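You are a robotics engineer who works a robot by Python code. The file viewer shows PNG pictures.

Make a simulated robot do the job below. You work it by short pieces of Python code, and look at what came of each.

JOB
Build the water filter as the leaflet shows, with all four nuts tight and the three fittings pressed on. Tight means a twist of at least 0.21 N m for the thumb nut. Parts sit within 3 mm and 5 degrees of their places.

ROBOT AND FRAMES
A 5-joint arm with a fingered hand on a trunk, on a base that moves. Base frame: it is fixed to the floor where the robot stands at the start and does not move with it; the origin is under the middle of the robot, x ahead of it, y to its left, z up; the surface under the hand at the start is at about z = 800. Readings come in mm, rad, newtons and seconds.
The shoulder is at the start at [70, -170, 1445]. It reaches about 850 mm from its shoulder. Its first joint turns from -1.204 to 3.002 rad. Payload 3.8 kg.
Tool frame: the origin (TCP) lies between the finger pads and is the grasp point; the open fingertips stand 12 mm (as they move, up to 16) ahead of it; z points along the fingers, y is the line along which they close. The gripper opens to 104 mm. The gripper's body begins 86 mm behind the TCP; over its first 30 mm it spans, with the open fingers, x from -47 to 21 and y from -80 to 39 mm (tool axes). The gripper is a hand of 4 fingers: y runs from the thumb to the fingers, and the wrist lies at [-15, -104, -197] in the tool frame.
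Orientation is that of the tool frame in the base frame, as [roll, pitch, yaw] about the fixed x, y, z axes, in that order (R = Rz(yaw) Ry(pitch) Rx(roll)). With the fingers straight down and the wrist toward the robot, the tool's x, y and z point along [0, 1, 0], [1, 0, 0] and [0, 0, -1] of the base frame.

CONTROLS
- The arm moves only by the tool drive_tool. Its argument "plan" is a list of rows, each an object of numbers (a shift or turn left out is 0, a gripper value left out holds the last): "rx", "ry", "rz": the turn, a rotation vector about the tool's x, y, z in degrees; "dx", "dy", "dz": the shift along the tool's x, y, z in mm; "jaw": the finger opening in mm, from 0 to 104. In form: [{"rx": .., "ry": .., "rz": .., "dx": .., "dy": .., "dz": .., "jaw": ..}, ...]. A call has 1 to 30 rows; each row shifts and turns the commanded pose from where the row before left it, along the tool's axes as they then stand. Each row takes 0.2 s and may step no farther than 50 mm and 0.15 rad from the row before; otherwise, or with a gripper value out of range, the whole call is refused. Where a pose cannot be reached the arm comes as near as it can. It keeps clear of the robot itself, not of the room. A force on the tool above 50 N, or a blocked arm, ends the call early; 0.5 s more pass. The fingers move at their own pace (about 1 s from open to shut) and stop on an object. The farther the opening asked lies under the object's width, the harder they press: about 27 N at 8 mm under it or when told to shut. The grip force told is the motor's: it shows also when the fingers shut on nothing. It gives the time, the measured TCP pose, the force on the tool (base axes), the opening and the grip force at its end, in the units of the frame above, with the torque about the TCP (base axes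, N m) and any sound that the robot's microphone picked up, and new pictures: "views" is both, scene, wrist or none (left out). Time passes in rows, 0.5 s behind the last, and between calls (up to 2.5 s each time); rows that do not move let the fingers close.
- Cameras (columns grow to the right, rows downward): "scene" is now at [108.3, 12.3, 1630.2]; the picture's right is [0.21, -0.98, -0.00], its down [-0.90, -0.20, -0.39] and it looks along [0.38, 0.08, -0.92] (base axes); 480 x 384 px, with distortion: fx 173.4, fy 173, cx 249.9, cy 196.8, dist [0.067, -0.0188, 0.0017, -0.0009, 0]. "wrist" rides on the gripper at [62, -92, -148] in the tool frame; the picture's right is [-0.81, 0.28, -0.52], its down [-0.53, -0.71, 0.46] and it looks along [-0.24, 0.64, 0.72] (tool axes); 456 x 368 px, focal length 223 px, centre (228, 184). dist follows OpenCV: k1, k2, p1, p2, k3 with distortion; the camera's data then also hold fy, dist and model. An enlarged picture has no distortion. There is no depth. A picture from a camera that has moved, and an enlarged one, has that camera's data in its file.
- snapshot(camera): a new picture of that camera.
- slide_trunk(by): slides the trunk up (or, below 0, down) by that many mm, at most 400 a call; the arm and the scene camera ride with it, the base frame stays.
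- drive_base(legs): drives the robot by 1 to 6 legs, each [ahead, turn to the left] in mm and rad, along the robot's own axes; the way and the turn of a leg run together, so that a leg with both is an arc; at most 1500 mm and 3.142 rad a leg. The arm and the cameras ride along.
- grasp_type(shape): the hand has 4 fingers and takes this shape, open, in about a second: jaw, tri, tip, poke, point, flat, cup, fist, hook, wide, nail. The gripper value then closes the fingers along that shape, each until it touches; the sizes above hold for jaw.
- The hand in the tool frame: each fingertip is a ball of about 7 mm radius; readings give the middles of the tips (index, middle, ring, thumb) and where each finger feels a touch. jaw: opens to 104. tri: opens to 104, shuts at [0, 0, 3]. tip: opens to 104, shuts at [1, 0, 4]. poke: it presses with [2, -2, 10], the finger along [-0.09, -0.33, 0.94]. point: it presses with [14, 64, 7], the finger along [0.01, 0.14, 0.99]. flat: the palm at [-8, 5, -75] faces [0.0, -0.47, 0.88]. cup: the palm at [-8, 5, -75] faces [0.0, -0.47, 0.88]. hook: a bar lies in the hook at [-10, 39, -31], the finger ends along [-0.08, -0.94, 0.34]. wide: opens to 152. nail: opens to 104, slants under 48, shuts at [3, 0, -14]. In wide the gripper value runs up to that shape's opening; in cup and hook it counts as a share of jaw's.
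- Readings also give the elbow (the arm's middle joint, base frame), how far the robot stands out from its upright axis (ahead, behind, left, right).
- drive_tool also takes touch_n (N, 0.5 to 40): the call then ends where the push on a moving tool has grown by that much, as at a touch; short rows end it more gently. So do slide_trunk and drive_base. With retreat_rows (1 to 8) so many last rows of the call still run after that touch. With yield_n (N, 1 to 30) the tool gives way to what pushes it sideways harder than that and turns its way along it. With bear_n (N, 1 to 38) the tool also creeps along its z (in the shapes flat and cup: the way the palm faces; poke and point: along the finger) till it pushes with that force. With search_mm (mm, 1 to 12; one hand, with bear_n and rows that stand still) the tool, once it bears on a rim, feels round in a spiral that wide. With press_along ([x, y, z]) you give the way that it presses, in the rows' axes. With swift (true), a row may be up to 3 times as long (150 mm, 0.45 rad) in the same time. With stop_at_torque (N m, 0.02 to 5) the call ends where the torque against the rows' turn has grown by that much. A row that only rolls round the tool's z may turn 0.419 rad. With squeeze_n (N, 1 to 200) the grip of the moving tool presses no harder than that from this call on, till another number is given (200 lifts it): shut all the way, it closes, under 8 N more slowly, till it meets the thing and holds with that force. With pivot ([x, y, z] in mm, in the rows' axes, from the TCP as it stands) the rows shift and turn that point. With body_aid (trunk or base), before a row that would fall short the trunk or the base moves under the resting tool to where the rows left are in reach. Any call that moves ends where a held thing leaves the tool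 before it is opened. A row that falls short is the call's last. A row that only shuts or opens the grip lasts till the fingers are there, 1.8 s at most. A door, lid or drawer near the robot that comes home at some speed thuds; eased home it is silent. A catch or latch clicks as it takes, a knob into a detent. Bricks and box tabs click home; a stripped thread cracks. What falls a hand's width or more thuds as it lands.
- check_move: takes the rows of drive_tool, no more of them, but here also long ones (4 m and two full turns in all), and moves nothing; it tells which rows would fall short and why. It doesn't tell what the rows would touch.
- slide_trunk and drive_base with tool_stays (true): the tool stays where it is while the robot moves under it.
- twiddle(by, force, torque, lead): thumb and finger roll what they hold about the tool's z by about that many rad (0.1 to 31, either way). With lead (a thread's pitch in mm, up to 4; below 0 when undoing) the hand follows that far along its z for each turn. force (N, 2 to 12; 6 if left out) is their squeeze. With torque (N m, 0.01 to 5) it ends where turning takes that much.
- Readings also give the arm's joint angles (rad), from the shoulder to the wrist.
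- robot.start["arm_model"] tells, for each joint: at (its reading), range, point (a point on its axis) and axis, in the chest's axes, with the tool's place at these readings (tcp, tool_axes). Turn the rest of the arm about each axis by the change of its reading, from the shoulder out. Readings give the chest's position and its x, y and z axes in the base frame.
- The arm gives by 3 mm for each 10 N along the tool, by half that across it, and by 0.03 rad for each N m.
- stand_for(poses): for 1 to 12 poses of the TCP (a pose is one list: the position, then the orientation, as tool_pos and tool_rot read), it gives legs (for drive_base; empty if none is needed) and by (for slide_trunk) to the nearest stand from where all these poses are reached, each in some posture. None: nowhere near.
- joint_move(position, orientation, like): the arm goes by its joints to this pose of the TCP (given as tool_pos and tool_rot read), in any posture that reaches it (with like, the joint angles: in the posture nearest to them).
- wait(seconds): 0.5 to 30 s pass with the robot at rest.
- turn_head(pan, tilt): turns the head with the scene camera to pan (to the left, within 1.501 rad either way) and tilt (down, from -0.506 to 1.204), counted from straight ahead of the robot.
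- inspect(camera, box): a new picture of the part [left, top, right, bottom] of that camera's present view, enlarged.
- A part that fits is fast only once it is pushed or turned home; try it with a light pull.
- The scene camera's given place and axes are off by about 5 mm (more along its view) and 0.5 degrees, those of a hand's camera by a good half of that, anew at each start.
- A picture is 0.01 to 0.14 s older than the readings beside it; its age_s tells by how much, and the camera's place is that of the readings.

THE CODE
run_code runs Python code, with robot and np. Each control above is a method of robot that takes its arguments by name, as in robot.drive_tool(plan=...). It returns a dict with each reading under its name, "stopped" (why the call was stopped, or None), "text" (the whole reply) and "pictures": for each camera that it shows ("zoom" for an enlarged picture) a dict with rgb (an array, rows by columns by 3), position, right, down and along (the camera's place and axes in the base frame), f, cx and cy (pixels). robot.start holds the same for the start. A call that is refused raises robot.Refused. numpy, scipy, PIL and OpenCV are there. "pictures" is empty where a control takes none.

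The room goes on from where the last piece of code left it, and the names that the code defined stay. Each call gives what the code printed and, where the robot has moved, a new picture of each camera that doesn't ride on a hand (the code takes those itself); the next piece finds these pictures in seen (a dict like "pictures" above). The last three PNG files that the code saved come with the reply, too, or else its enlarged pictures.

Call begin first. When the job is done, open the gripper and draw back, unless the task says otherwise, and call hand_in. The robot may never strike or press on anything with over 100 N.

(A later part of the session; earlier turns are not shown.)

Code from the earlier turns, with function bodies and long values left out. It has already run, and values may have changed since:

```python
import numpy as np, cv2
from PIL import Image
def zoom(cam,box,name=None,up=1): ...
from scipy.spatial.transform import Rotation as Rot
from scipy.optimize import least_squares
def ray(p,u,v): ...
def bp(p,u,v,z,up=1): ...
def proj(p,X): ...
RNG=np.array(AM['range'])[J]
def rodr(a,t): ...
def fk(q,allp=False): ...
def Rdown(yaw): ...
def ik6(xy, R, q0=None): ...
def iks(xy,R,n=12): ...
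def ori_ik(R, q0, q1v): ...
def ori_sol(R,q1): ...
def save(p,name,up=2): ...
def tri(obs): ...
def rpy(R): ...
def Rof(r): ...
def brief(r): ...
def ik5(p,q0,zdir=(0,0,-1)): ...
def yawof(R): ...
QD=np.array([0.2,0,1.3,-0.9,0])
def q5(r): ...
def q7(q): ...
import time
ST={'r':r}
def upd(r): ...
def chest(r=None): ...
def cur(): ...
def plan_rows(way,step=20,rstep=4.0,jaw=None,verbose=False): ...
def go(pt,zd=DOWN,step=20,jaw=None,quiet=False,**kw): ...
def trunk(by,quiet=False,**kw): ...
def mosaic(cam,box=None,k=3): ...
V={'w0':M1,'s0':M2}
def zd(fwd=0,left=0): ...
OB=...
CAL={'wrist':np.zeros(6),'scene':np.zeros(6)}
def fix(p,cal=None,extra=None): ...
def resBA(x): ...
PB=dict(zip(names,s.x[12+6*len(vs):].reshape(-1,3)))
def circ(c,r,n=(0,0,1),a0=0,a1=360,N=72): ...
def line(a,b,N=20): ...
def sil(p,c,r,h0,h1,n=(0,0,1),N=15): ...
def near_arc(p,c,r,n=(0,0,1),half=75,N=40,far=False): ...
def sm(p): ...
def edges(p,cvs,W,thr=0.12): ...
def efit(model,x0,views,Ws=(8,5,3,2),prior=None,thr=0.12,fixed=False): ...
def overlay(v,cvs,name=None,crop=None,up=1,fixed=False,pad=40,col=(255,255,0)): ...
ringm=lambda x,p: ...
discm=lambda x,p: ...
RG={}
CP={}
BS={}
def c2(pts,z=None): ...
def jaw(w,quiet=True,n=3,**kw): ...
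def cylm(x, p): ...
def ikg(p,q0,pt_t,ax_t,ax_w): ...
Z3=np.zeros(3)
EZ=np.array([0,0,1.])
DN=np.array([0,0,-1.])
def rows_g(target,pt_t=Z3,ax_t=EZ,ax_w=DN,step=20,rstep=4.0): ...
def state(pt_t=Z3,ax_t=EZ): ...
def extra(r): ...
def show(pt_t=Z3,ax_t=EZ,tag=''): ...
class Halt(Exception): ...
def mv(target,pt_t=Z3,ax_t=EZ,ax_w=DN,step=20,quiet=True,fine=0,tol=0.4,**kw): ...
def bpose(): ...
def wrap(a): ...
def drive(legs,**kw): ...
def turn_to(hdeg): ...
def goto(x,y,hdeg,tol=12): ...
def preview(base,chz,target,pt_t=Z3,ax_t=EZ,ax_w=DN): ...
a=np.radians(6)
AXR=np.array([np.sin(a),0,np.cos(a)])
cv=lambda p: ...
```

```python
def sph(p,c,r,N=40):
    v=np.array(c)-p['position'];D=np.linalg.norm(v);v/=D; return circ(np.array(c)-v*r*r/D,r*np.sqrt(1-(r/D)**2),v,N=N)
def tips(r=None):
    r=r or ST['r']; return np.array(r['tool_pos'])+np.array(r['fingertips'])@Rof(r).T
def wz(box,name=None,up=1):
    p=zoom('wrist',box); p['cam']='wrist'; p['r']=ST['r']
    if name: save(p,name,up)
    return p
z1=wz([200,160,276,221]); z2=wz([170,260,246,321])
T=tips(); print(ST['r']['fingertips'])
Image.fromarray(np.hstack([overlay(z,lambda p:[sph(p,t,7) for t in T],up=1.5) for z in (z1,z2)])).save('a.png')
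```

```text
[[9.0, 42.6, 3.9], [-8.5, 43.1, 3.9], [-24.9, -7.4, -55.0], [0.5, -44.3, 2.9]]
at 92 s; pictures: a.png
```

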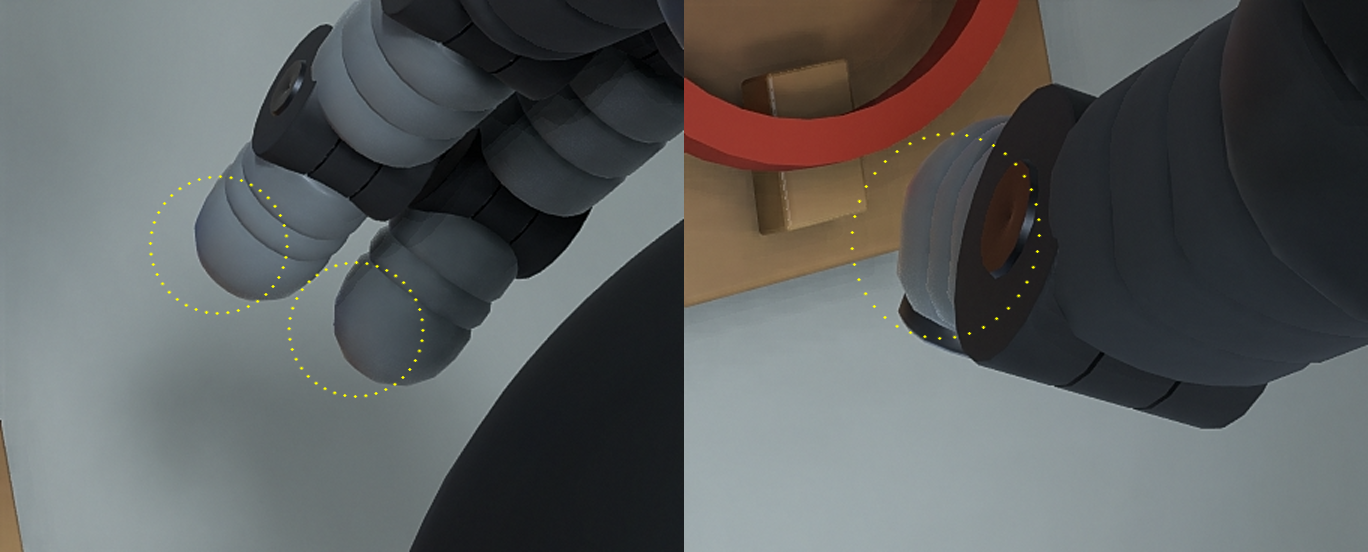

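```python
def joint_ba(objs,views,cal0,Ws=(8,4,2.5),extra_res=None,sp=0.4,sr=1.3):
    # objs: list of (model, x0, [view names]); returns cal, objects
    vs=list(views); n0=6+6*len(vs); idx=np.cumsum([n0]+[len(o[1]) for o in objs])
    x=np.r_[cal0,np.zeros(6*len(vs)),np.concatenate([o[1] for o in objs])]
    def cams(y):
        out={}
        for i,v in enumerate(vs):
            out[v]=fix(V[v],y[:6],y[6+6*i:12+6*i]); out[v]['_sm']=sm(V[v])
        return out
    for W in Ws:
        C_=cams(x); E={(k,v):edges(C_[v],o[0](x[idx[k]:idx[k+1]],C_[v]),W) for k,o in enumerate(objs) for v in o[2]}
        def res(y):
            C_=cams(y); o_=[]
            for (k,v),e in E.items():
                d=(((proj(C_[v],np.concatenate([c[0] for c in objs[k][0](y[idx[k]:idx[k+1]],C_[v])]))-e[0])*e[1]).sum(1))[e[2]]
                fs=max(.5,W/5); o_.append(np.sign(d)*fs*np.sqrt(np.log1p((d/fs)**2))/1.0)
            ex=y[6:n0].reshape(-1,6); o_+=[y[:3]/3,y[3:6]/5,(ex[:,:3]/sp).ravel(),(ex[:,3:]/sr).ravel()]
            if extra_res: o_.append(extra_res(y[:6]))
            return np.concatenate(o_)
        s=least_squares(res,x,max_nfev=25); x=s.x
    sd=np.sqrt(np.diag(np.linalg.inv(s.jac.T@s.jac)))
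    return x[:6],sd[:6],x[6:n0].reshape(-1,6),[x[idx[k]:idx[k+1]] for k in range(len(objs))]
wv=['w0','w1','w2','w3','w4','w5','w6','w7']
def holem(x,p): return [circ(x[:3],x[3],N=24)]
objs=[(ringm,RG[0],['w1','w2','w3','w4','w6','w7']),(ringm,RG[1],['w2','w3','w4','w7']),(ringm,RG[2],['w2','w3','w4','w7'])]
objs+=[(discm,CP[0],['w1','w2','w3','w4','w5','w6']),(discm,CP[1],['w1','w2','w4','w6','w7']),(discm,CP[2],['w1','w3','w4','w6','w7'])]
objs+=[(discm,BS[0],['w1','w5','w6']),(discm,BS[1],['w0','w1','w5','w6']),(discm,BS[2],['w0','w1','w2','w5','w6'])]
for n in ['h2','h3','h4','n1','n2','n3','n4']:
    objs.append((holem,np.r_[PB[n],4.5 if n[0]=='h' else 4],[v for v in wv[:-1] if n in OB.get(v,{})]+(['w7'] if n in('n2','n3','n4') else [])))
t=time.time(); cal,sd,ex,xs=joint_ba(objs,wv,CAL['wrist']); print(time.time()-t); print(cal,sd); print(ex)
for x in xs: print(x)
```

```text
139.66681218147278
[ 0.93 -2.33  6.55 -4.57  3.37  1.11] [0.92 0.58 0.67 1.22 1.3  1.17]
[[-0.27 -0.14 -0.14 -0.29 -1.59  0.86]
 [ 0.12  0.03  0.22  0.89  1.02 -0.24]
 [-0.44  0.36  1.   -0.9  -0.51  0.52]
 [-0.24 -0.35 -0.07  0.4  -1.75  0.4 ]
 [ 0.58  0.28 -0.7  -1.35  0.73 -0.65]
 [-0.35 -0.33 -0.37  1.01 -0.55 -0.59]
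 [ 0.78  0.27 -0.05 -0.25  2.09 -0.13]
 [-0.16 -0.16  0.23  0.2   0.79 -0.09]]
[ 305.03 -235.53  821.88   29.56   24.99]
[ 297.88 -309.43  821.97   29.58   25.01]
[ 290.75 -383.35  822.06   29.58   25.01]
[ 376.91 -242.43  827.92   28.03]
[ 369.82 -316.32  827.89   28.03]
[ 362.69 -390.16  828.07   28.04]
[497.63 103.27 844.08  23.84]
[487.37   3.85 845.61  23.82]
[479.   -95.26 843.38  24.  ]
[634.28  41.25 825.92   4.66]
[624.67 -58.61 826.1    4.69]
[ 615.07 -158.49  826.23    4.67]
[ 429.39 -267.25  826.78    4.21]
[ 424.84 -306.46  826.96    4.26]
[ 429.3  -348.27  826.96    4.24]
[ 424.25 -401.24  826.97    4.21]
at 92 s; pictures: none, as the robot has not moved
```

```python
CAL['wrist']=cal.copy()
for i in range(3): RG[i]=xs[i]; CP[i]=xs[3+i]; BS[i]=xs[6+i]
NU={i:xs[12+i] for i in range(4)}; HO={i+1:xs[9+i] for i in range(3)}
Image.fromarray(np.hstack([overlay(z,lambda p:[sph(p,t,7) for t in T],up=1.2) for z in (z1,z2)])).save('a.png')
for i in (1,2): print(efit(ringm,RG[i],[V['w7']],prior=[9,9,9,.01,.01],Ws=(15,10,5,3,2)))
```

```text
(array([ 297.59, -309.23,  822.16,   29.58,   25.01]), (0.07, 0.91))
(array([ 290.53, -383.19,  822.06,   29.58,   25.01]), (0.06, 0.97))
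at 92 s; pictures: a.png
```

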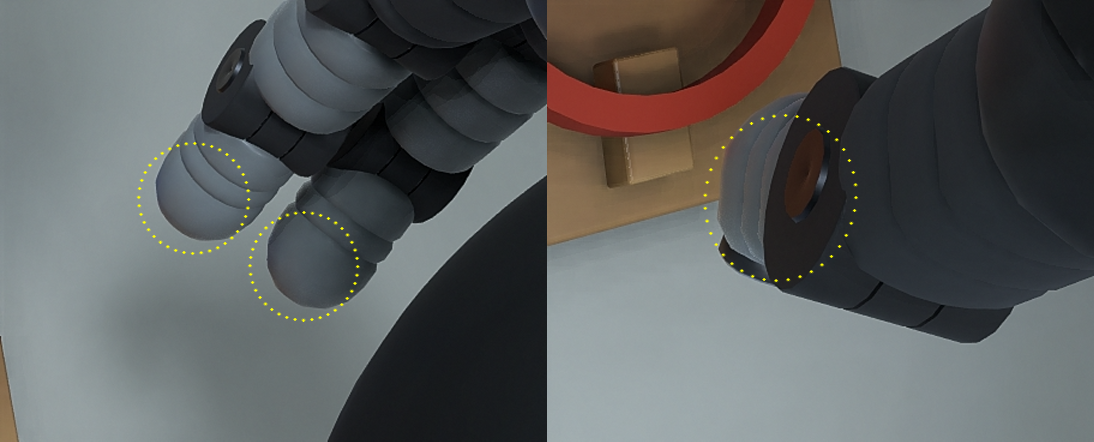

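```python
jaw(70)
mv([*RG[2][:2],840],ax_t=AXR,fine=2,quiet=False,step=15)
r=mv([*RG[2][:2],816],ax_t=AXR,step=1.0,touch_n=2.0,quiet=False)
print(tips())
z=wz([100,140,340,334],'a.png',2)
```

```text
pt [ 290.1 -383.9  841.7] tilt(x,y) [0.   0.05] yaw -39.9 F [-0.2, 0.3, 0.7] M [0.02, 0.02, 0.0] open 69.3 grip 0.0 chest z 1361.3 q [ 0.24  0.07  1.43 -1.03 -0.07]  
!! pt [ 290.7 -383.7  821.4] tilt(x,y) [-0.16  0.04] yaw -39.4 F [-0.3, -0.5, -0.2] M [-0.07, -0.02, -0.01] open 69.3 grip 0.1 chest z 1361.3 q [ 0.24  0.06  1.36 -0.96 -0.07] STOP stopped in row 23: the force on the tool changed by as much as was asked; the commanded pose now lies on the row's line, as far along as the tool got ['touch: [[12.9, 45.2, 11.6], -, -, -]', "stopped in row 23: the force on the tool changed by as much as was asked; the commanded pose now lies on the row's line, as far along as the tool got"]
[[ 327.9  -404.41  816.36]
 [ 316.85 -417.38  818.87]
 [ 273.07 -393.73  878.74]
 [ 258.11 -356.25  818.74]]
at 100 s; pictures: scene, a.png
```

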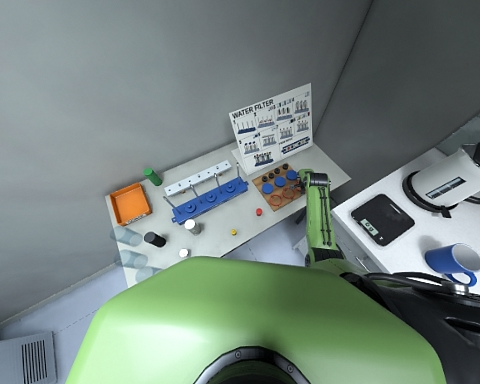

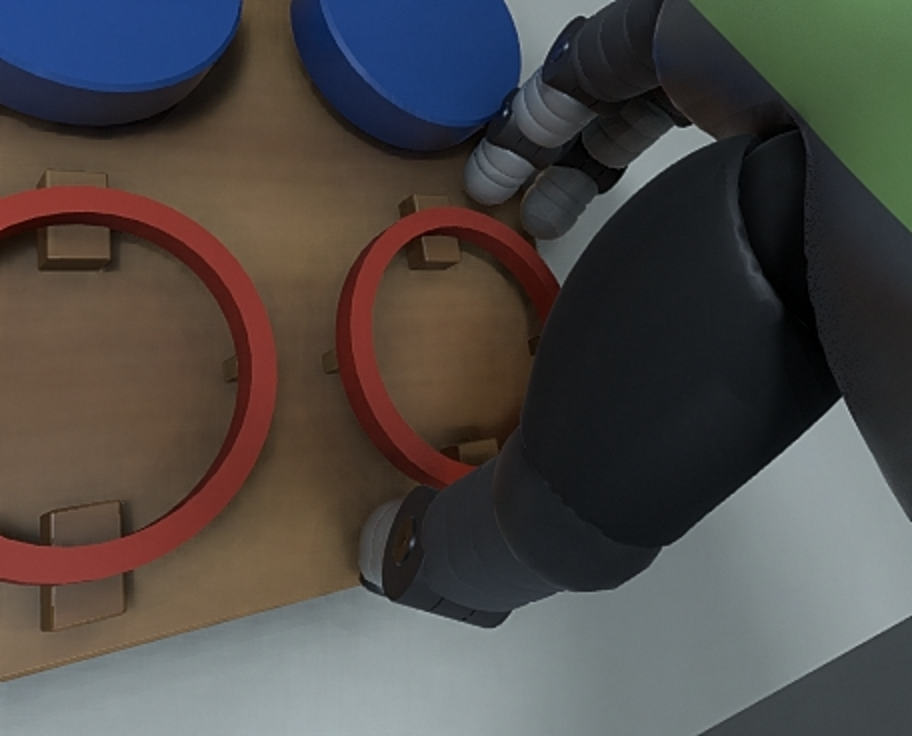

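```python
mv([*RG[2][:2],823.3],ax_t=AXR,step=1.0,fine=1,quiet=False)
r=upd(robot.drive_tool(plan=[dict(jaw=45)]+[{}]*6,squeeze_n=7)); show(ax_t=AXR); print(r['fingertips']); print(tips())
p,R=cur(); mv(p+[0,0,25],ax_t=AXR,step=5,quiet=False)
z=wz([130,160,282,282],'a.png',2)
```

```text
pt [ 289.9 -382.8  823. ] tilt(x,y) [ 0.12 -0.27] yaw -39.5 F [-0.1, 0.1, 0.5] M [-0.01, 0.04, 0.01] open 69.1 grip 0.0 chest z 1361.3 q [ 0.24  0.07  1.37 -0.96 -0.07]  
 pt [ 290.  -383.1  823.3] tilt(x,y) [ 0.12 -0.27] yaw -39.5 F [0.3, 0.1, 0.1] M [-0.01, 0.03, -0.01] open 52.9 grip 7.0 chest z 1361.3 q [ 0.24  0.07  1.37 -0.95 -0.07]  ['mean force: [0.07, 0.08, -0.09]', 'touch: [[7.3, 29.8, 3.8], [-6.8, 29.1, 4.4], -, [0.1, -27.3, 2.5]]']
[[8.7, 33.7, 3.6], [-9.4, 34.4, 3.7], [-25.1, -5.2, -65.1], [0.3, -34.2, 3.0]]
[[ 321.28 -398.17  818.95]
 [ 310.36 -412.5   820.78]
 [ 274.3  -393.49  890.68]
 [ 263.61 -361.37  820.13]]
 pt [ 290.  -382.5  847.7] tilt(x,y) [-0.09  0.13] yaw -39.9 F [0.7, 0.0, -0.3] M [0.01, 0.02, 0.0] open 52.9 grip 6.8 chest z 1361.3 q [ 0.24  0.07  1.46 -1.05 -0.07]  ['touch: [[7.4, 30.2, 3.9], [-7.0, 29.3, 3.8], -, [-0.2, -28.7, 2.6]]']
at 105 s; pictures: scene, a.png
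```

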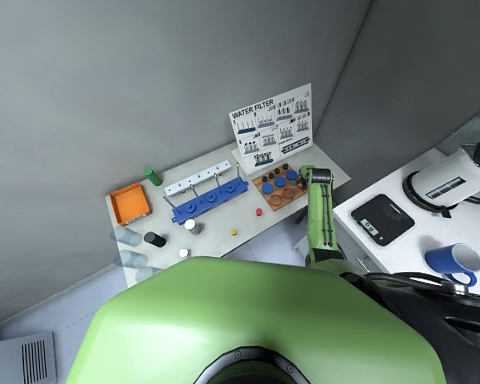

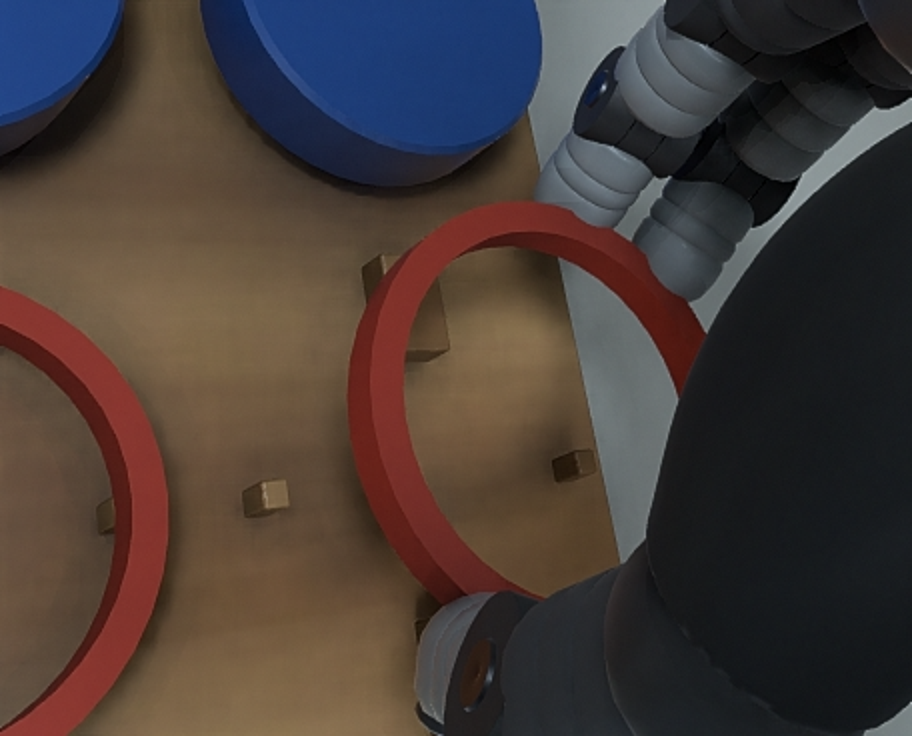

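```python
def nrm(x): 
    n=np.array([x[0],x[1],1.]); return n/np.linalg.norm(n)
def ring5(x,p):  # top centre, tilt in 1/100 rad
    n=nrm(x[3:5]/100); c=x[:3]
    return [circ(c,29.58,n,N=120),circ(c,25.0,n,N=120),near_arc(p,c-6*n,29.58,n,half=70),near_arc(p,c-6*n,25.0,n,half=70,far=True)]
def totool(X,r=None):
    r=r or ST['r']; return Rof(r).T@(np.array(X)-np.array(r['tool_pos']))
def ring_in_hand(name='a.png'):
    z=wz([140,170,292,292]); p,R=cur(); n=-(R@AXR); c=p+R@np.array([0,0.8,1.3])
    x,q=efit(ring5,[*c,n[0]/n[2]*100,n[1]/n[2]*100],[z],Ws=(14,9,5,3,2),prior=[5,5,3,10,10])
    overlay(z,lambda p:ring5(x,p),name,up=1.5)
    ct=totool(x[:3]); at=-R.T@nrm(x[3:5]/100); print('ring in hand',x,q,ct,at); return ct,at
HC,HA=ring_in_hand()
```

```text
ring in hand [ 292.42 -383.28  847.06    1.6     1.15] (0.11, 0.57) [1.02 2.36 0.53] [ 0.08 -0.    1.  ]
at 105 s; pictures: a.png
```

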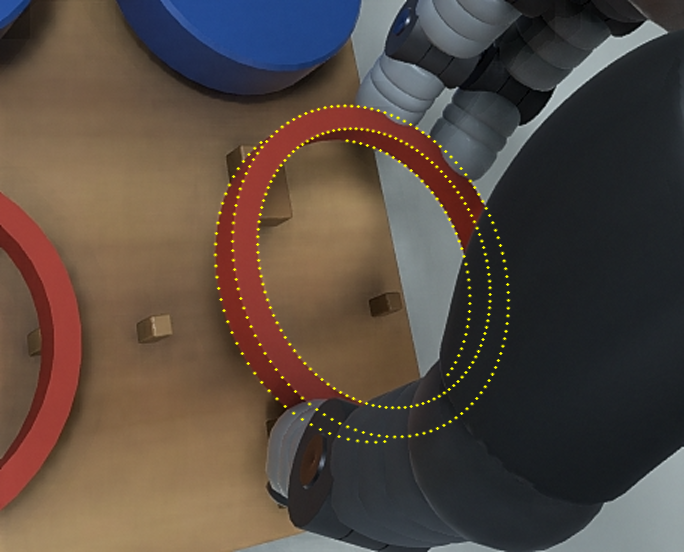

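```python
p,R=cur(); trunk(40,True); mv([p[0]-20,p[1]+30,1045],ax_t=AXR)
turn_to(-3)
print(preview([*bpose()[:2],np.degrees(bpose()[2])],1400,[*BS[2][:2],841],HC,HA))
mv([*BS[2][:2],1040],HC,HA,quiet=False)
V['w8']=mosaic('wrist',[0,100,340,368]); 
overlay(V['w8'],lambda p:[discm(x,p)[0] for x in BS.values()],'a.png')
```

```text
rel [ 492. -210. -559.] yaw -4.8 q [ 0.    0.1   1.59 -0.95  0.03] e 0.0 elbow [  89.  -66. 1062.]
 pt [ 478.5  -92.9 1038.8] tilt(x,y) [ 0.29 -0.1 ] yaw -8.5 F [-1.0, 0.1, 0.1] M [0.0, 0.0, 0.0] open 52.5 grip 6.9 chest z 1398.9 q [ 0.16  0.14  2.14 -1.66  0.08]  ['touch: [[7.3, 29.9, 4.0], [-7.1, 29.0, 3.8], -, [0.2, -27.2, 2.7]]']
at 112 s; pictures: scene, a.png
```

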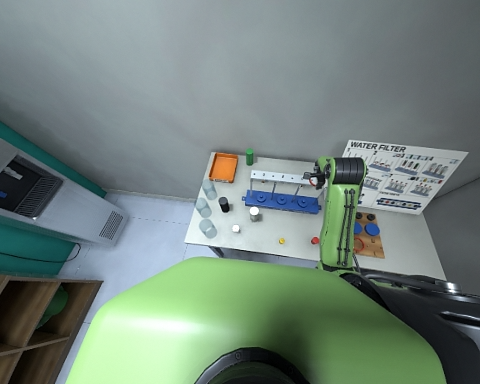

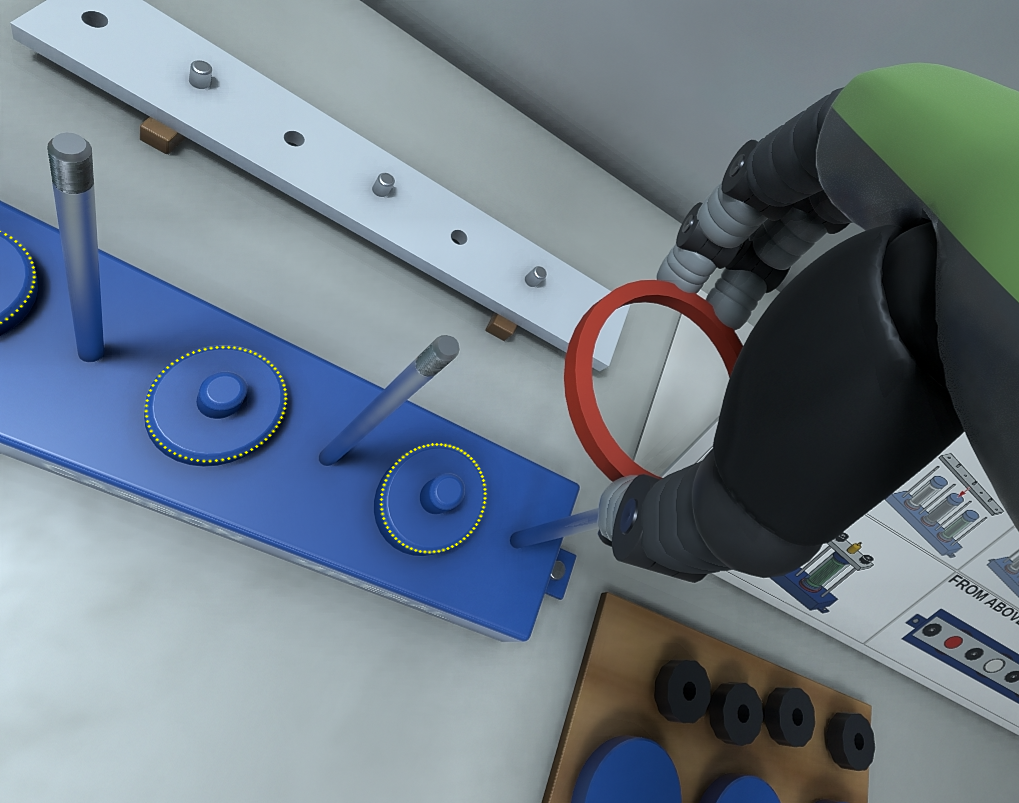

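```python
tg=np.array([478.6,-95.6])
mv([*tg,1010],HC,HA,fine=1,quiet=False)
mv([*tg,925],HC,HA,step=5,touch_n=3,quiet=False)
upd(robot.turn_head(pan=-0.3,tilt=1.0))
def sz(center,half=90,name=None,up=2):
    s_=robot.snapshot(camera='scene')['pictures']['scene']; s_['cam']='scene'; u=proj(s_,center)[0]; D=np.linalg.norm(np.array(center)-s_['position']); h=max(32,half/D*173*1.1)
    p=zoom('scene',[float(max(0,u[0]-h*1.25)),float(max(0,u[1]-h)),float(min(480,u[0]+h*1.25)),float(min(384,u[1]+h))]); p['cam']='scene'; p['r']=ST['r']
    if name: save(p,name,up)
    return p
sz([480,-96,930],100,'a.png',1.6)
z=wz([40,100,344,345],'b.png',1.6)
```

```text
pt [ 481.   -95.4 1010.5] tilt(x,y) [0.02 0.05] yaw -8.5 F [-0.3, 0.0, 0.0] M [0.05, -0.03, 0.0] open 52.5 grip 7.8 chest z 1398.9 q [ 0.12  0.14  2.08 -1.55  0.09]  ['touch: [[6.9, 29.8, 4.4], [-5.9, 28.9, 3.7], -, [-0.3, -27.9, 3.3]]']
 pt [477.1 -95.9 925.9] tilt(x,y) [0.1  0.22] yaw -6.9 F [0.0, -0.2, -0.3] M [-0.04, 0.0, 0.0] open 52.3 grip 7.4 chest z 1398.9 q [ 0.01  0.12  1.88 -1.25  0.07]  ['touch: [[6.7, 29.7, 3.6], [-6.8, 29.3, 4.6], -, [0.2, -28.2, 3.4]]']
at 118 s; pictures: scene, a.png, b.png
```

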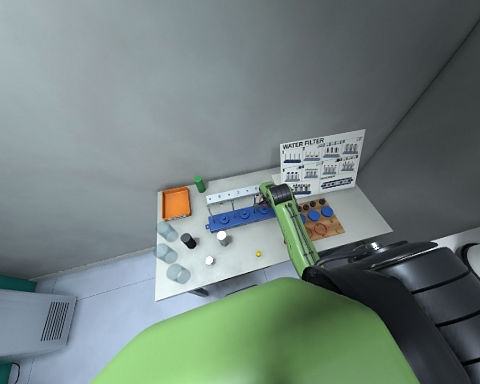

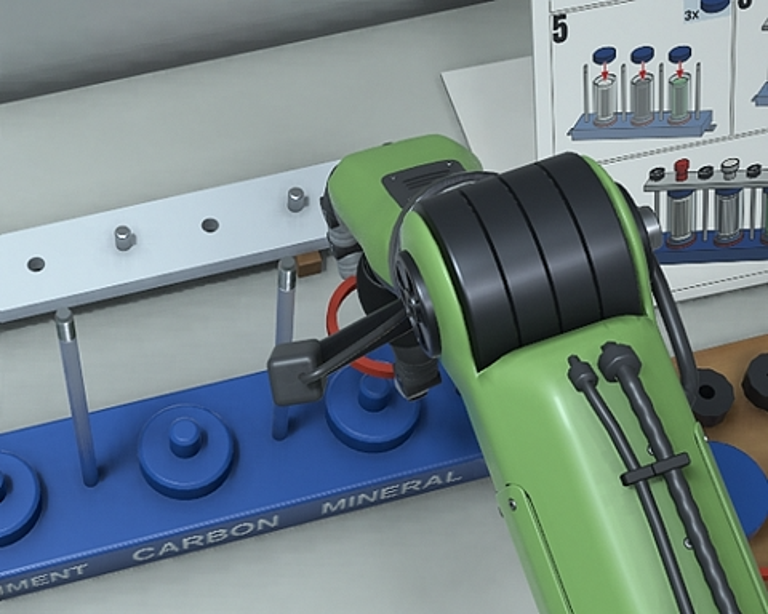

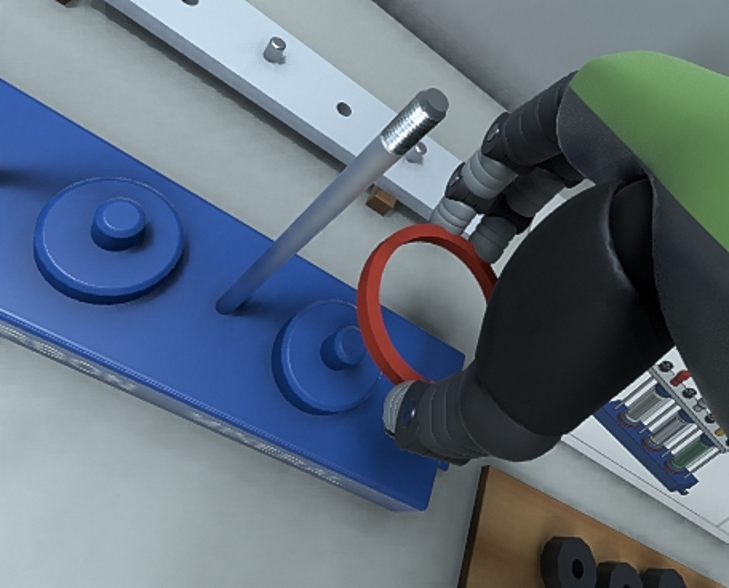

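```python
r=mv([*tg,875],HC,HA,step=3,touch_n=2.5,quiet=False)
if not r['stopped']:
    for k in range(6):
        mv([*tg,875],HC,HA); p,R=cur(); print((p+R@HC).round(2),q5(ST['r']).tolist(),ST['r']['wrist_force'])
    for k in range(3):
        r=upd(robot.wait(seconds=0.5)); p,R=cur(); print('wait',(p+R@HC).round(2),r['tool_pos'],r['tool_rot'])
z=wz([40,100,344,345],'b.png',1.6)
```

```text
pt [478.5 -94.8 875.6] tilt(x,y) [0.2  0.09] yaw -5.5 F [-0.2, -0.5, -0.4] M [-0.01, 0.01, -0.01] open 52.3 grip 6.7 chest z 1398.9 q [-0.    0.11  1.72 -1.07  0.04]  ['touch: [[7.7, 29.4, 3.4], [-7.6, 28.4, 4.2], -, [-0.1, -27.9, 2.4]]']
[480.04 -94.95 874.58] [0.002, 0.11, 1.716, -1.072, 0.04] [1.2, 0.8, 0.0]
[478.34 -95.66 874.98] [-0.002, 0.112, 1.719, -1.072, 0.04] [-0.4, -0.4, 0.5]
[478.44 -95.66 874.98] [-0.002, 0.112, 1.719, -1.072, 0.04] [1.0, 0.5, -0.6]
[478.54 -95.76 875.08] [-0.002, 0.112, 1.719, -1.072, 0.04] [0.1, 0.5, 0.7]
[478.75 -95.85 875.01] [-0.007, 0.112, 1.721, -1.061, 0.042] [0.0, 0.4, -0.5]
[477.54 -94.86 875.29] [0.0, 0.11, 1.721, -1.075, 0.04] [-0.4, -0.2, -0.7]
wait [477.64 -94.86 875.29] [475.2, -95.6, 875.9] [3.138, 0.085, 1.477]
wait [477.54 -94.76 875.29] [475.1, -95.5, 875.9] [3.138, 0.085, 1.477]
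wait [477.54 -94.76 875.29] [475.1, -95.5, 875.9] [3.138, 0.085, 1.477]
at 127 s; pictures: scene, b.png
```

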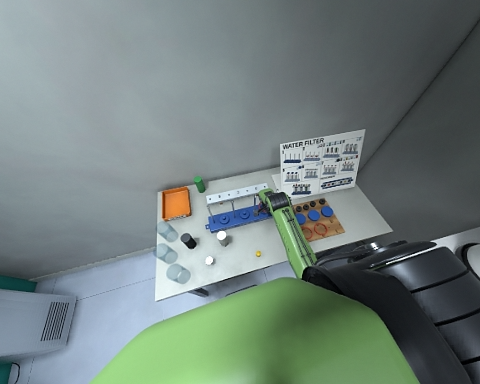

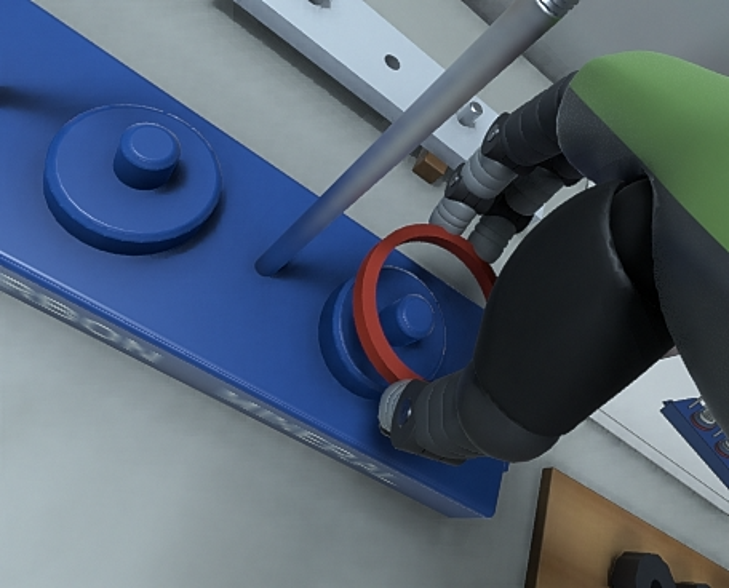

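```python
V['w9']=mosaic('wrist',[40,120,280,300],4)
save(V['w9'],'a.png',1.3)
```

```text
at 127 s; pictures: a.png
```

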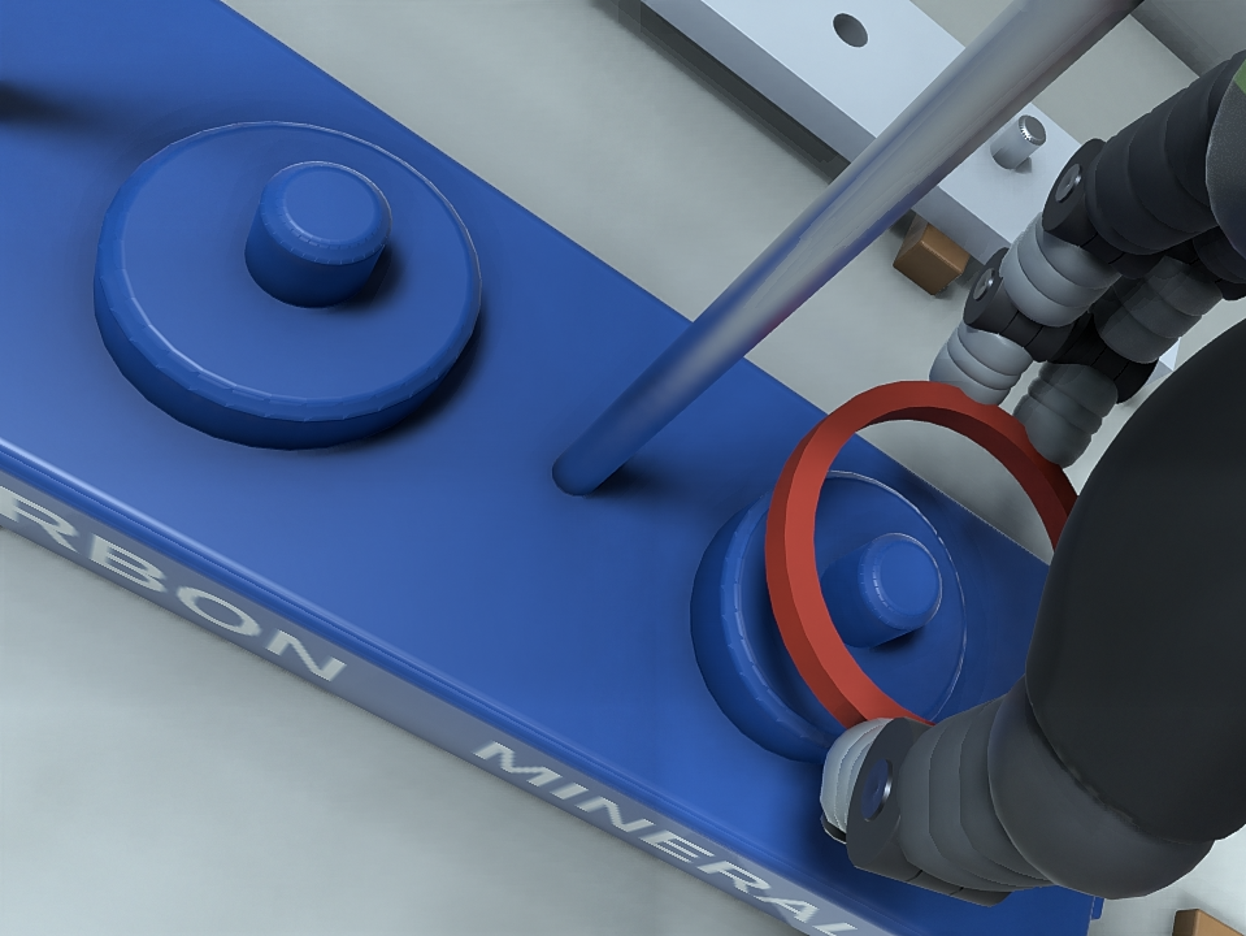

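```python
def bpt(x,s,dz=0,t=0):
    a=x[2]/150; u=np.array([-np.sin(a),np.cos(a),0]); v=np.array([np.cos(a),np.sin(a),0]); return np.array([x[0],x[1],x[3]+dz])+s*u+t*v
def basem_full(x,p):
    # x,y,yaw*150,z0,Rboss,hboss(lower chamfer edge),Rspig,hboss top,hspig(lower chamfer edge),rrod
    o=[]
    for s in (100,0,-100):
        o+=[near_arc(p,bpt(x,s),x[4],half=70),near_arc(p,bpt(x,s,x[5]),x[4],half=85,far=True),near_arc(p,bpt(x,s,x[7]),x[6],half=70,N=16),near_arc(p,bpt(x,s,x[8]),x[6],half=85,N=16,far=True)]
    for s in (150,50,-50,-150):
        o+=sil(p,bpt(x,s),x[9],50,135,N=14)+[near_arc(p,bpt(x,s),x[9],half=60,N=8)]
    return o
x0=[488.3,3.8,np.radians(-5.5)*150,834,24,8,8,10,23,4]
x,q=efit(basem_full,x0,[V[k] for k in ['w1','w2','w3','w5','w6','w8','w9']],Ws=(10,6,4,3)); print(x,q,np.degrees(x[2]/150)); BF=x
overlay(V['w9'],lambda p:basem_full(BF,p),'a.png',up=1.2)
for k in ['w1','w5','w6','w8','w9']:
    y,q=efit(lambda y,p:basem_full(np.r_[y,BF[4:]],p),BF[:4],[V[k]],Ws=(6,4,3)); print(k,y,q,bpt(y,-100))
```

```text
[488.07   4.63 -14.16 831.06  23.79  13.01   7.55  14.21  29.64   3.63] (0.73, 0.32) -5.4074324919011305
w1 [488.12   4.91 -14.34 830.48] (0.39, 0.7) [478.58 -94.63 830.48]
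w5 [488.78   3.69 -14.45 830.18] (0.39, 0.72) [479.16 -95.85 830.18]
w6 [488.54   6.07 -14.36 830.38] (0.41, 0.72) [478.98 -93.47 830.38]
w8 [488.08   4.39 -14.03 830.41] (0.58, 0.38) [478.74 -95.17 830.41]
w9 [487.33   5.3  -14.08 832.06] (0.59, 0.27) [477.95 -94.26 832.06]
at 127 s; pictures: a.png
```

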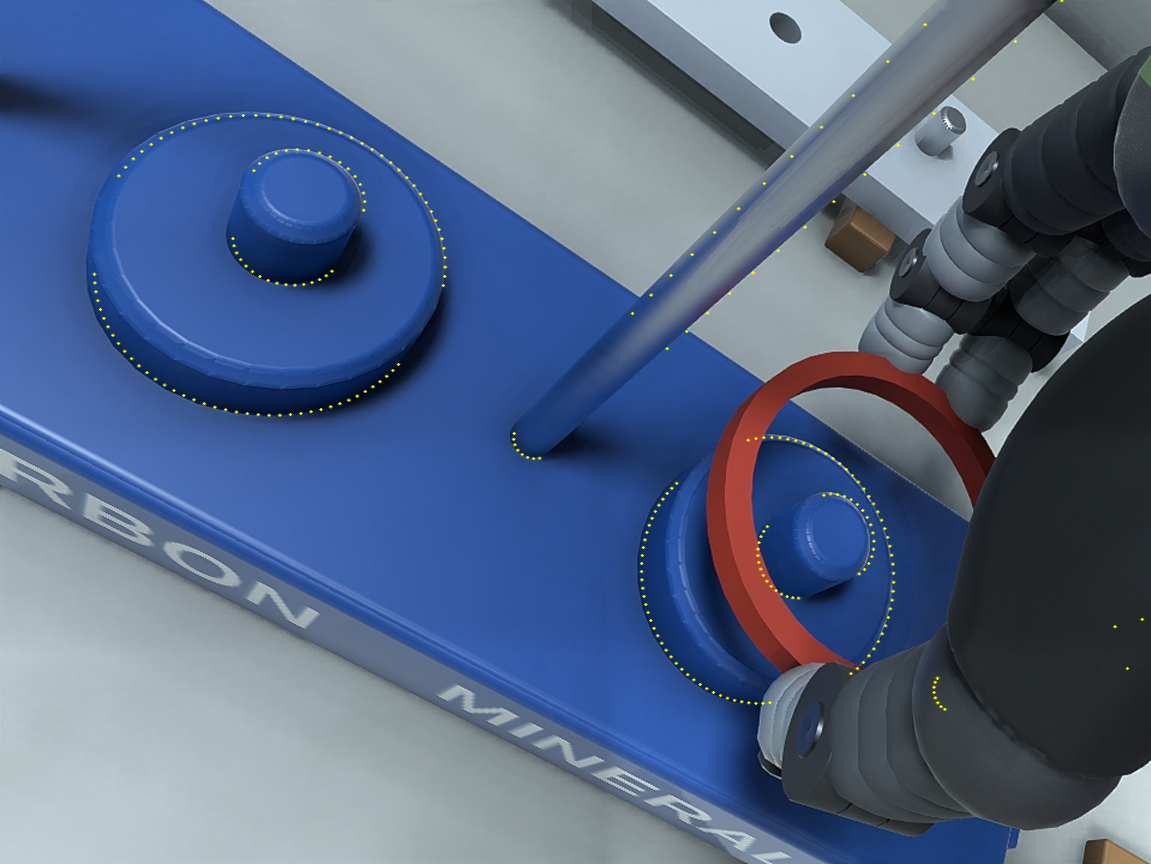

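```python
def multi_fit(model,pose0,dims0,views,Ws=(8,5,3,2)):
    # each view has its own object pose, shared dims
    ps=[fix(v) for v in views]
    for v,p in zip(views,ps): p['_sm']=sm(v)
    k=len(pose0); x=np.r_[dims0,np.tile(pose0,len(ps))]; nd=len(dims0)
    for W in Ws:
        g=lambda y,i:np.r_[y[nd+k*i:nd+k*i+k],y[:nd]]
        E=[edges(p,model(g(x,i),p),W) for i,p in enumerate(ps)]
        def res(y):
            return np.concatenate([(((proj(p,np.concatenate([c[0] for c in model(g(y,i),p)]))-e[0])*e[1]).sum(1))[e[2]] for i,(p,e) in enumerate(zip(ps,E))]+[(y[nd:]-np.tile(pose0,len(ps)))/2])
        s=least_squares(res,x,loss='cauchy',f_scale=max(.5,W/5),max_nfev=20); x=s.x
    return x[:nd],x[nd:].reshape(-1,k),np.median(np.abs(s.fun))
d,P_,m=multi_fit(basem_full,BF[:4],[24,12.5,7.7,14.2,28.5,3.9],[V[k] for k in ['w1','w2','w3','w5','w6','w8','w9']]); print(d,m); print(P_)
BD=d; BP=np.median(P_,0)
overlay(V['w9'],lambda p:basem_full(np.r_[P_[-1],d],p),'a.png',up=1.0)
```

```text
[24.27 12.5   7.89 14.05 28.5   3.91] 0.12660474726614926
[[488.37   4.83 -14.27 831.21]
 [489.19   4.52 -14.21 831.88]
 [489.62   3.76 -13.91 830.72]
 [488.99   3.54 -14.44 830.97]
 [488.82   6.   -14.26 830.85]
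 [488.36   4.25 -14.14 831.3 ]
 [488.05   5.21 -14.09 831.41]]
at 127 s; pictures: a.png
```

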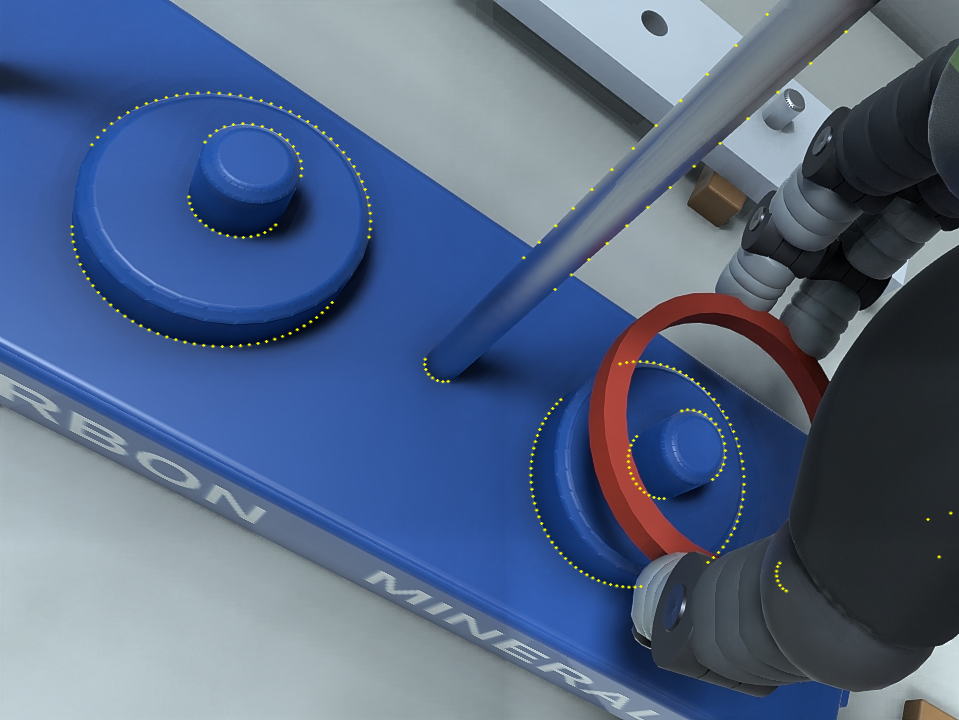

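```python
def basem(y,p): return basem_full(np.r_[y,BD],p)
def see_base(box=(60,130,288,314),model=None,name=None,extra_cv=None):
    model=model or basem
    z=wz(list(box)); y,q=efit(model,BP,[z],Ws=(9,5,3,2),prior=[2,2,.3,.6])
    if name: overlay(z,lambda p:model(y,p)+(extra_cv(p) if extra_cv else []),name,up=1.6)
    return y,q
def align(s,zt,HC,HA,tol=0.5,n=5,name=None,model=None,box=(60,130,288,314),step=4):
    """bring tool point HC over the base point s at height zt above the base top; camera in the loop"""
    for it in range(n):
        y,q=see_base(box,model,name); p,R=cur(); t=bpt(y,s,zt); e=t-(p+R@HC); a=np.degrees((R@HA)[:2])
        print(f'  base {y} {q} err {e} tilt {a}')
        if np.linalg.norm(e[:2])<tol and abs(e[2])<1.5 and np.linalg.norm(a)<0.6: break
        if it<n-1: mv(t,HC,HA,step=step)
    return y,e
r=mv(bpt(BP,-100,24),HC,HA,step=3,touch_n=2.5,quiet=False)
y,e=align(-100,22.5,HC,HA,name='a.png')
```

```text
pt [480.2 -95.2 855.5] tilt(x,y) [ 0.01 -0.  ] yaw -5.3 F [-0.8, 0.1, -0.5] M [0.0, 0.01, 0.0] open 52.5 grip 6.6 chest z 1398.9 q [ 0.    0.11  1.64 -1.    0.04]  ['touch: [[7.2, 29.2, 3.7], [-6.7, 29.1, 3.5], -, [0.1, -27.3, 2.8]]']
  base [488.82   4.09 -14.04 832.03] (0.12, 0.41) err [-0.76 -0.32 -0.95] tilt [ 0.01 -0.  ]
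  base [488.85   4.07 -14.05 832.05] (0.12, 0.41) err [-0.84 -0.24 -0.74] tilt [ 0.01 -0.  ]
  base [488.26   4.82 -14.21 831.38] (0.09, 0.39) err [1.36 1.02 0.6 ] tilt [-0.38  0.15]
  base [488.72   2.77 -14.31 831.51] (0.08, 0.41) err [-0.34 -0.74  1.61] tilt [ 0.29 -0.08]
  base [489.59   4.79 -13.99 831.34] (0.1, 0.39) err [ 1.54  2.18 -1.15] tilt [-0.16  0.07]
at 132 s; pictures: scene, a.png
```

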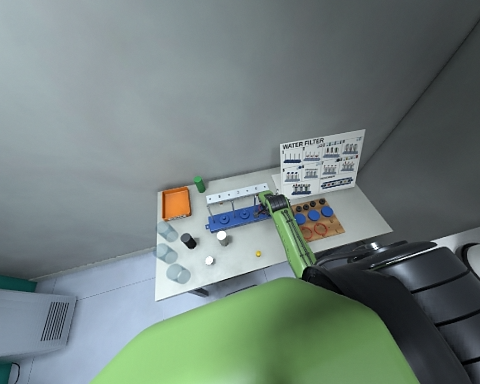

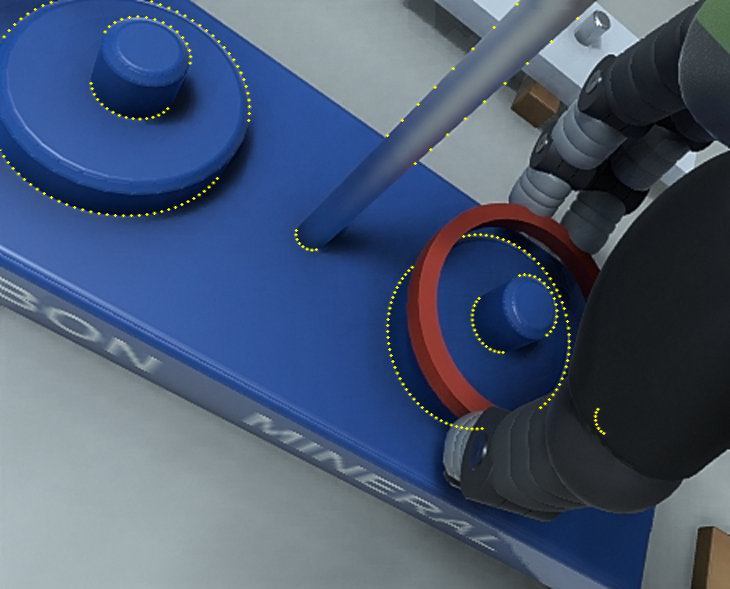

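```python
def nudge(d,n=1,still=1,**kw):
    """pure shift of the commanded pose by d (world), yaw following the arm"""
    p,R=cur(); c,Rc=chest(); q=q5(ST['r']); pm,Rm=fk(q); ax=Rm[:,2]; rows=[];pp,RR=pm,Rm
    pt=ST.get('pt',Z3); at=ST.get('ax',EZ)
    for i in range(1,n+1):
        q,e=ikg(pm+Rm@pt+Rc.T@np.array(d,float)*i/n,q,pt,at,Rm@at); assert e<.5
        pi,Ri=fk(q); rows.append(dict(zip(['dx','dy','dz','rx','ry','rz'],map(float,np.r_[RR.T@(pi-pp),Rot.from_matrix(RR.T@Ri).as_rotvec(degrees=True)])))); pp,RR=pi,Ri
    r=upd(robot.drive_tool(plan=rows+[{}]*still,**kw))
    if 'out of reach' in r['text']: show(tag='!!'); raise Halt()
    return r
ST['pt'],ST['ax']=HC,HA
def true_pt(pt):
    y,q=see_base(); p,R=cur(); return p+R@pt-bpt(y,-100,0), p+R@pt-bpt(BP,-100,0)
for d,n in [((.5,0,0),7),((-.5,0,0),7),((0,.5,0),8),((0,-.5,0),7)]:
    print(d)
    for k in range(n):
        nudge(d); a,b=true_pt(HC); print('   cam',a,'read',b,q5(ST['r'])*1000)
```

```text
(0.5, 0, 0)
   cam [ 0.97 -0.42 23.95] read [ 1.58 -0.22 25.07] [    9.   106.  1641. -1009.    38.]
   cam [ 1.03 -0.3  23.92] read [ 1.58 -0.12 25.07] [    9.   106.  1641. -1009.    37.]
   cam [ 1.01 -0.41 23.77] read [ 1.58 -0.22 24.97] [    9.   106.  1639. -1009.    38.]
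   cam [ 0.98 -0.56 23.79] read [ 1.58 -0.32 24.97] [    9.   106.  1639. -1009.    38.]
   cam [ 2.4  -0.74 23.45] read [ 3.58 -0.42 23.97] [   14.   106.  1635. -1007.    37.]
   cam [ 5.31 -1.7  22.12] read [ 5.58 -1.32 23.47] [   16.   106.  1632. -1007.    37.]
   cam [ 5.4  -1.88 22.11] read [ 5.58 -1.42 23.47] [   16.   106.  1632. -1007.    37.]
(-0.5, 0, 0)
   cam [ 5.4  -1.94 22.1 ] read [ 5.58 -1.52 23.47] [   16.   106.  1632. -1007.    37.]
   cam [ 1.87 -2.65 24.53] read [ 2.88 -1.72 24.37] [   14.   106.  1634. -1005.    37.]
   cam [ 1.68 -2.53 24.39] read [ 2.78 -1.62 24.27] [   14.   106.  1634. -1007.    37.]
   cam [ 2.09 -0.06 22.6 ] read [ 2.38  0.28 23.77] [   10.   106.  1637. -1005.    37.]
   cam [ 2.03 -0.04 22.62] read [ 2.28  0.38 23.77] [   10.   106.  1637. -1005.    37.]
   cam [-0.12 -0.95 23.3 ] read [ 0.58 -0.62 23.87] [    7.   106.  1639. -1005.    38.]
   cam [-0.46 -1.45 22.93] read [-0.02 -1.82 23.57] [    3.   108.  1644. -1005.    38.]
(0, 0.5, 0)
   cam [ 0.15 -1.43 23.02] read [ 0.08 -1.02 24.27] [    3.   106.  1646. -1011.    38.]
   cam [ 0.24 -1.37 23.04] read [ 0.18 -1.02 24.27] [    5.   106.  1646. -1009.    38.]
   cam [ 0.22 -1.35 23.04] read [ 0.18 -0.92 24.27] [    5.   106.  1646. -1009.    38.]
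   cam [-0.2  -0.47 23.57] read [-0.03 -0.5  24.07] [    5.   103.  1644. -1009.    30.]
   cam [ 2.11  1.09 22.67] read [ 0.77  0.6  23.57] [    7.   101.  1644. -1007.    28.]
   cam [-0.6   2.19 23.97] read [-0.53  1.5  24.37] [    3.   101.  1646. -1007.    28.]
   cam [ 1.39  2.17 23.75] read [ 0.97  3.1  23.67] [    5.    99.  1646. -1007.    28.]
   cam [ 1.51  2.34 23.8 ] read [ 1.07  3.2  23.67] [    5.    99.  1644. -1007.    28.]
(0, -0.5, 0)
   cam [ 2.05  1.03 21.9 ] read [ 2.07  1.2  23.37] [    7.    99.  1641. -1007.    28.]
   cam [ 1.53  0.94 21.67] read [ 0.27  1.6  22.77] [    5.   101.  1644. -1007.    28.]
   cam [ 1.05  2.68 23.38] read [ 0.57  1.9  23.57] [    7.   101.  1644. -1011.    28.]
   cam [ 0.17  1.49 25.66] read [ 0.67  0.9  25.07] [    7.   103.  1644. -1009.    30.]
   cam [ 0.12  1.5  25.5 ] read [ 0.57  0.9  24.97] [    7.   103.  1644. -1009.    30.]
   cam [ 0.12  1.49 25.48] read [ 0.57  0.9  24.97] [    7.   103.  1644. -1009.    30.]
   cam [ 1.   -0.13 23.66] read [ 0.88  0.08 23.77] [    5.   105.  1644. -1009.    37.]
at 147 s; pictures: scene, 341_zoom.png, 343_zoom.png, 345_zoom.png
```

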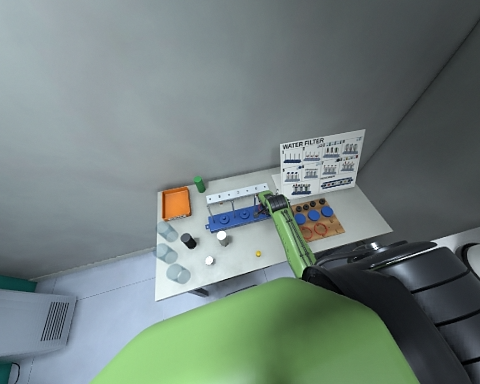

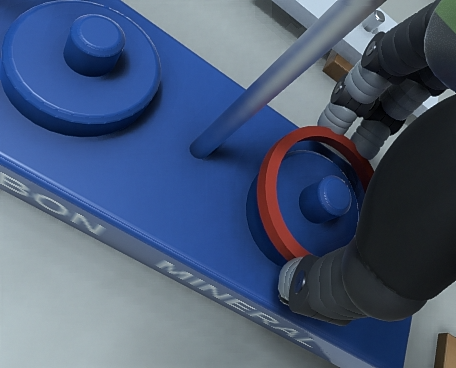

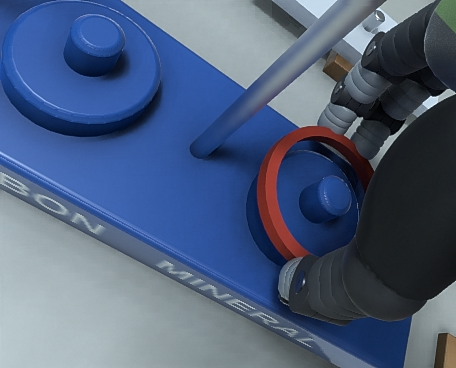

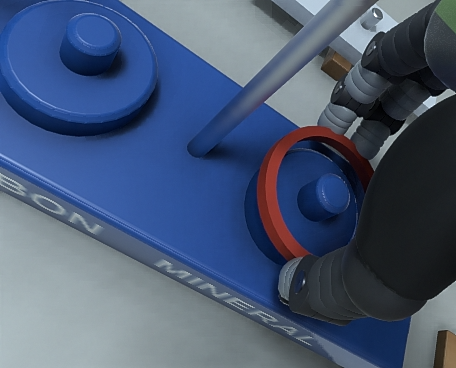

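```python
Rs=[];Ps=[]
for k,v in V.items():
    if v['cam']=='wrist':
        R=Rof(v['r']); Rm=Rot.from_matrix(np.stack([v['right'],v['down'],v['along']],1)).as_matrix(); Rs.append(R.T@Rm); Ps.append(R.T@(v['position']-np.array(v['r']['tool_pos'])))
        print(k,Ps[-1],Rot.from_matrix(Rs[0].T@Rs[-1]).as_rotvec()*1000)
```

```text
w0 [  61.31  -92.11 -148.66] [0. 0. 0.]
w1 [  63.2   -93.19 -148.62] [-2.28 -0.64  0.9 ]
w2 [  62.77  -93.54 -150.74] [-1.54 -2.37  0.1 ]
w3 [  61.41  -91.16 -147.47] [-3.05 -2.8  -2.45]
w4 [  61.45  -91.74 -147.76] [-2.95 -4.5  -2.12]
w5 [  61.47  -92.42 -148.11] [-1.69 -3.08  0.68]
w6 [  62.37  -92.8  -147.92] [-0.78 -4.39 -0.21]
w7 [  61.76  -92.5  -149.18] [-1.62 -2.28 -0.15]
w8 [  60.55  -92.02 -148.45] [-2.64 -4.15  0.57]
w9 [  62.29  -92.07 -148.66] [-1.44 -2.86 -1.4 ]
at 147 s; pictures: none, as the robot has not moved
```

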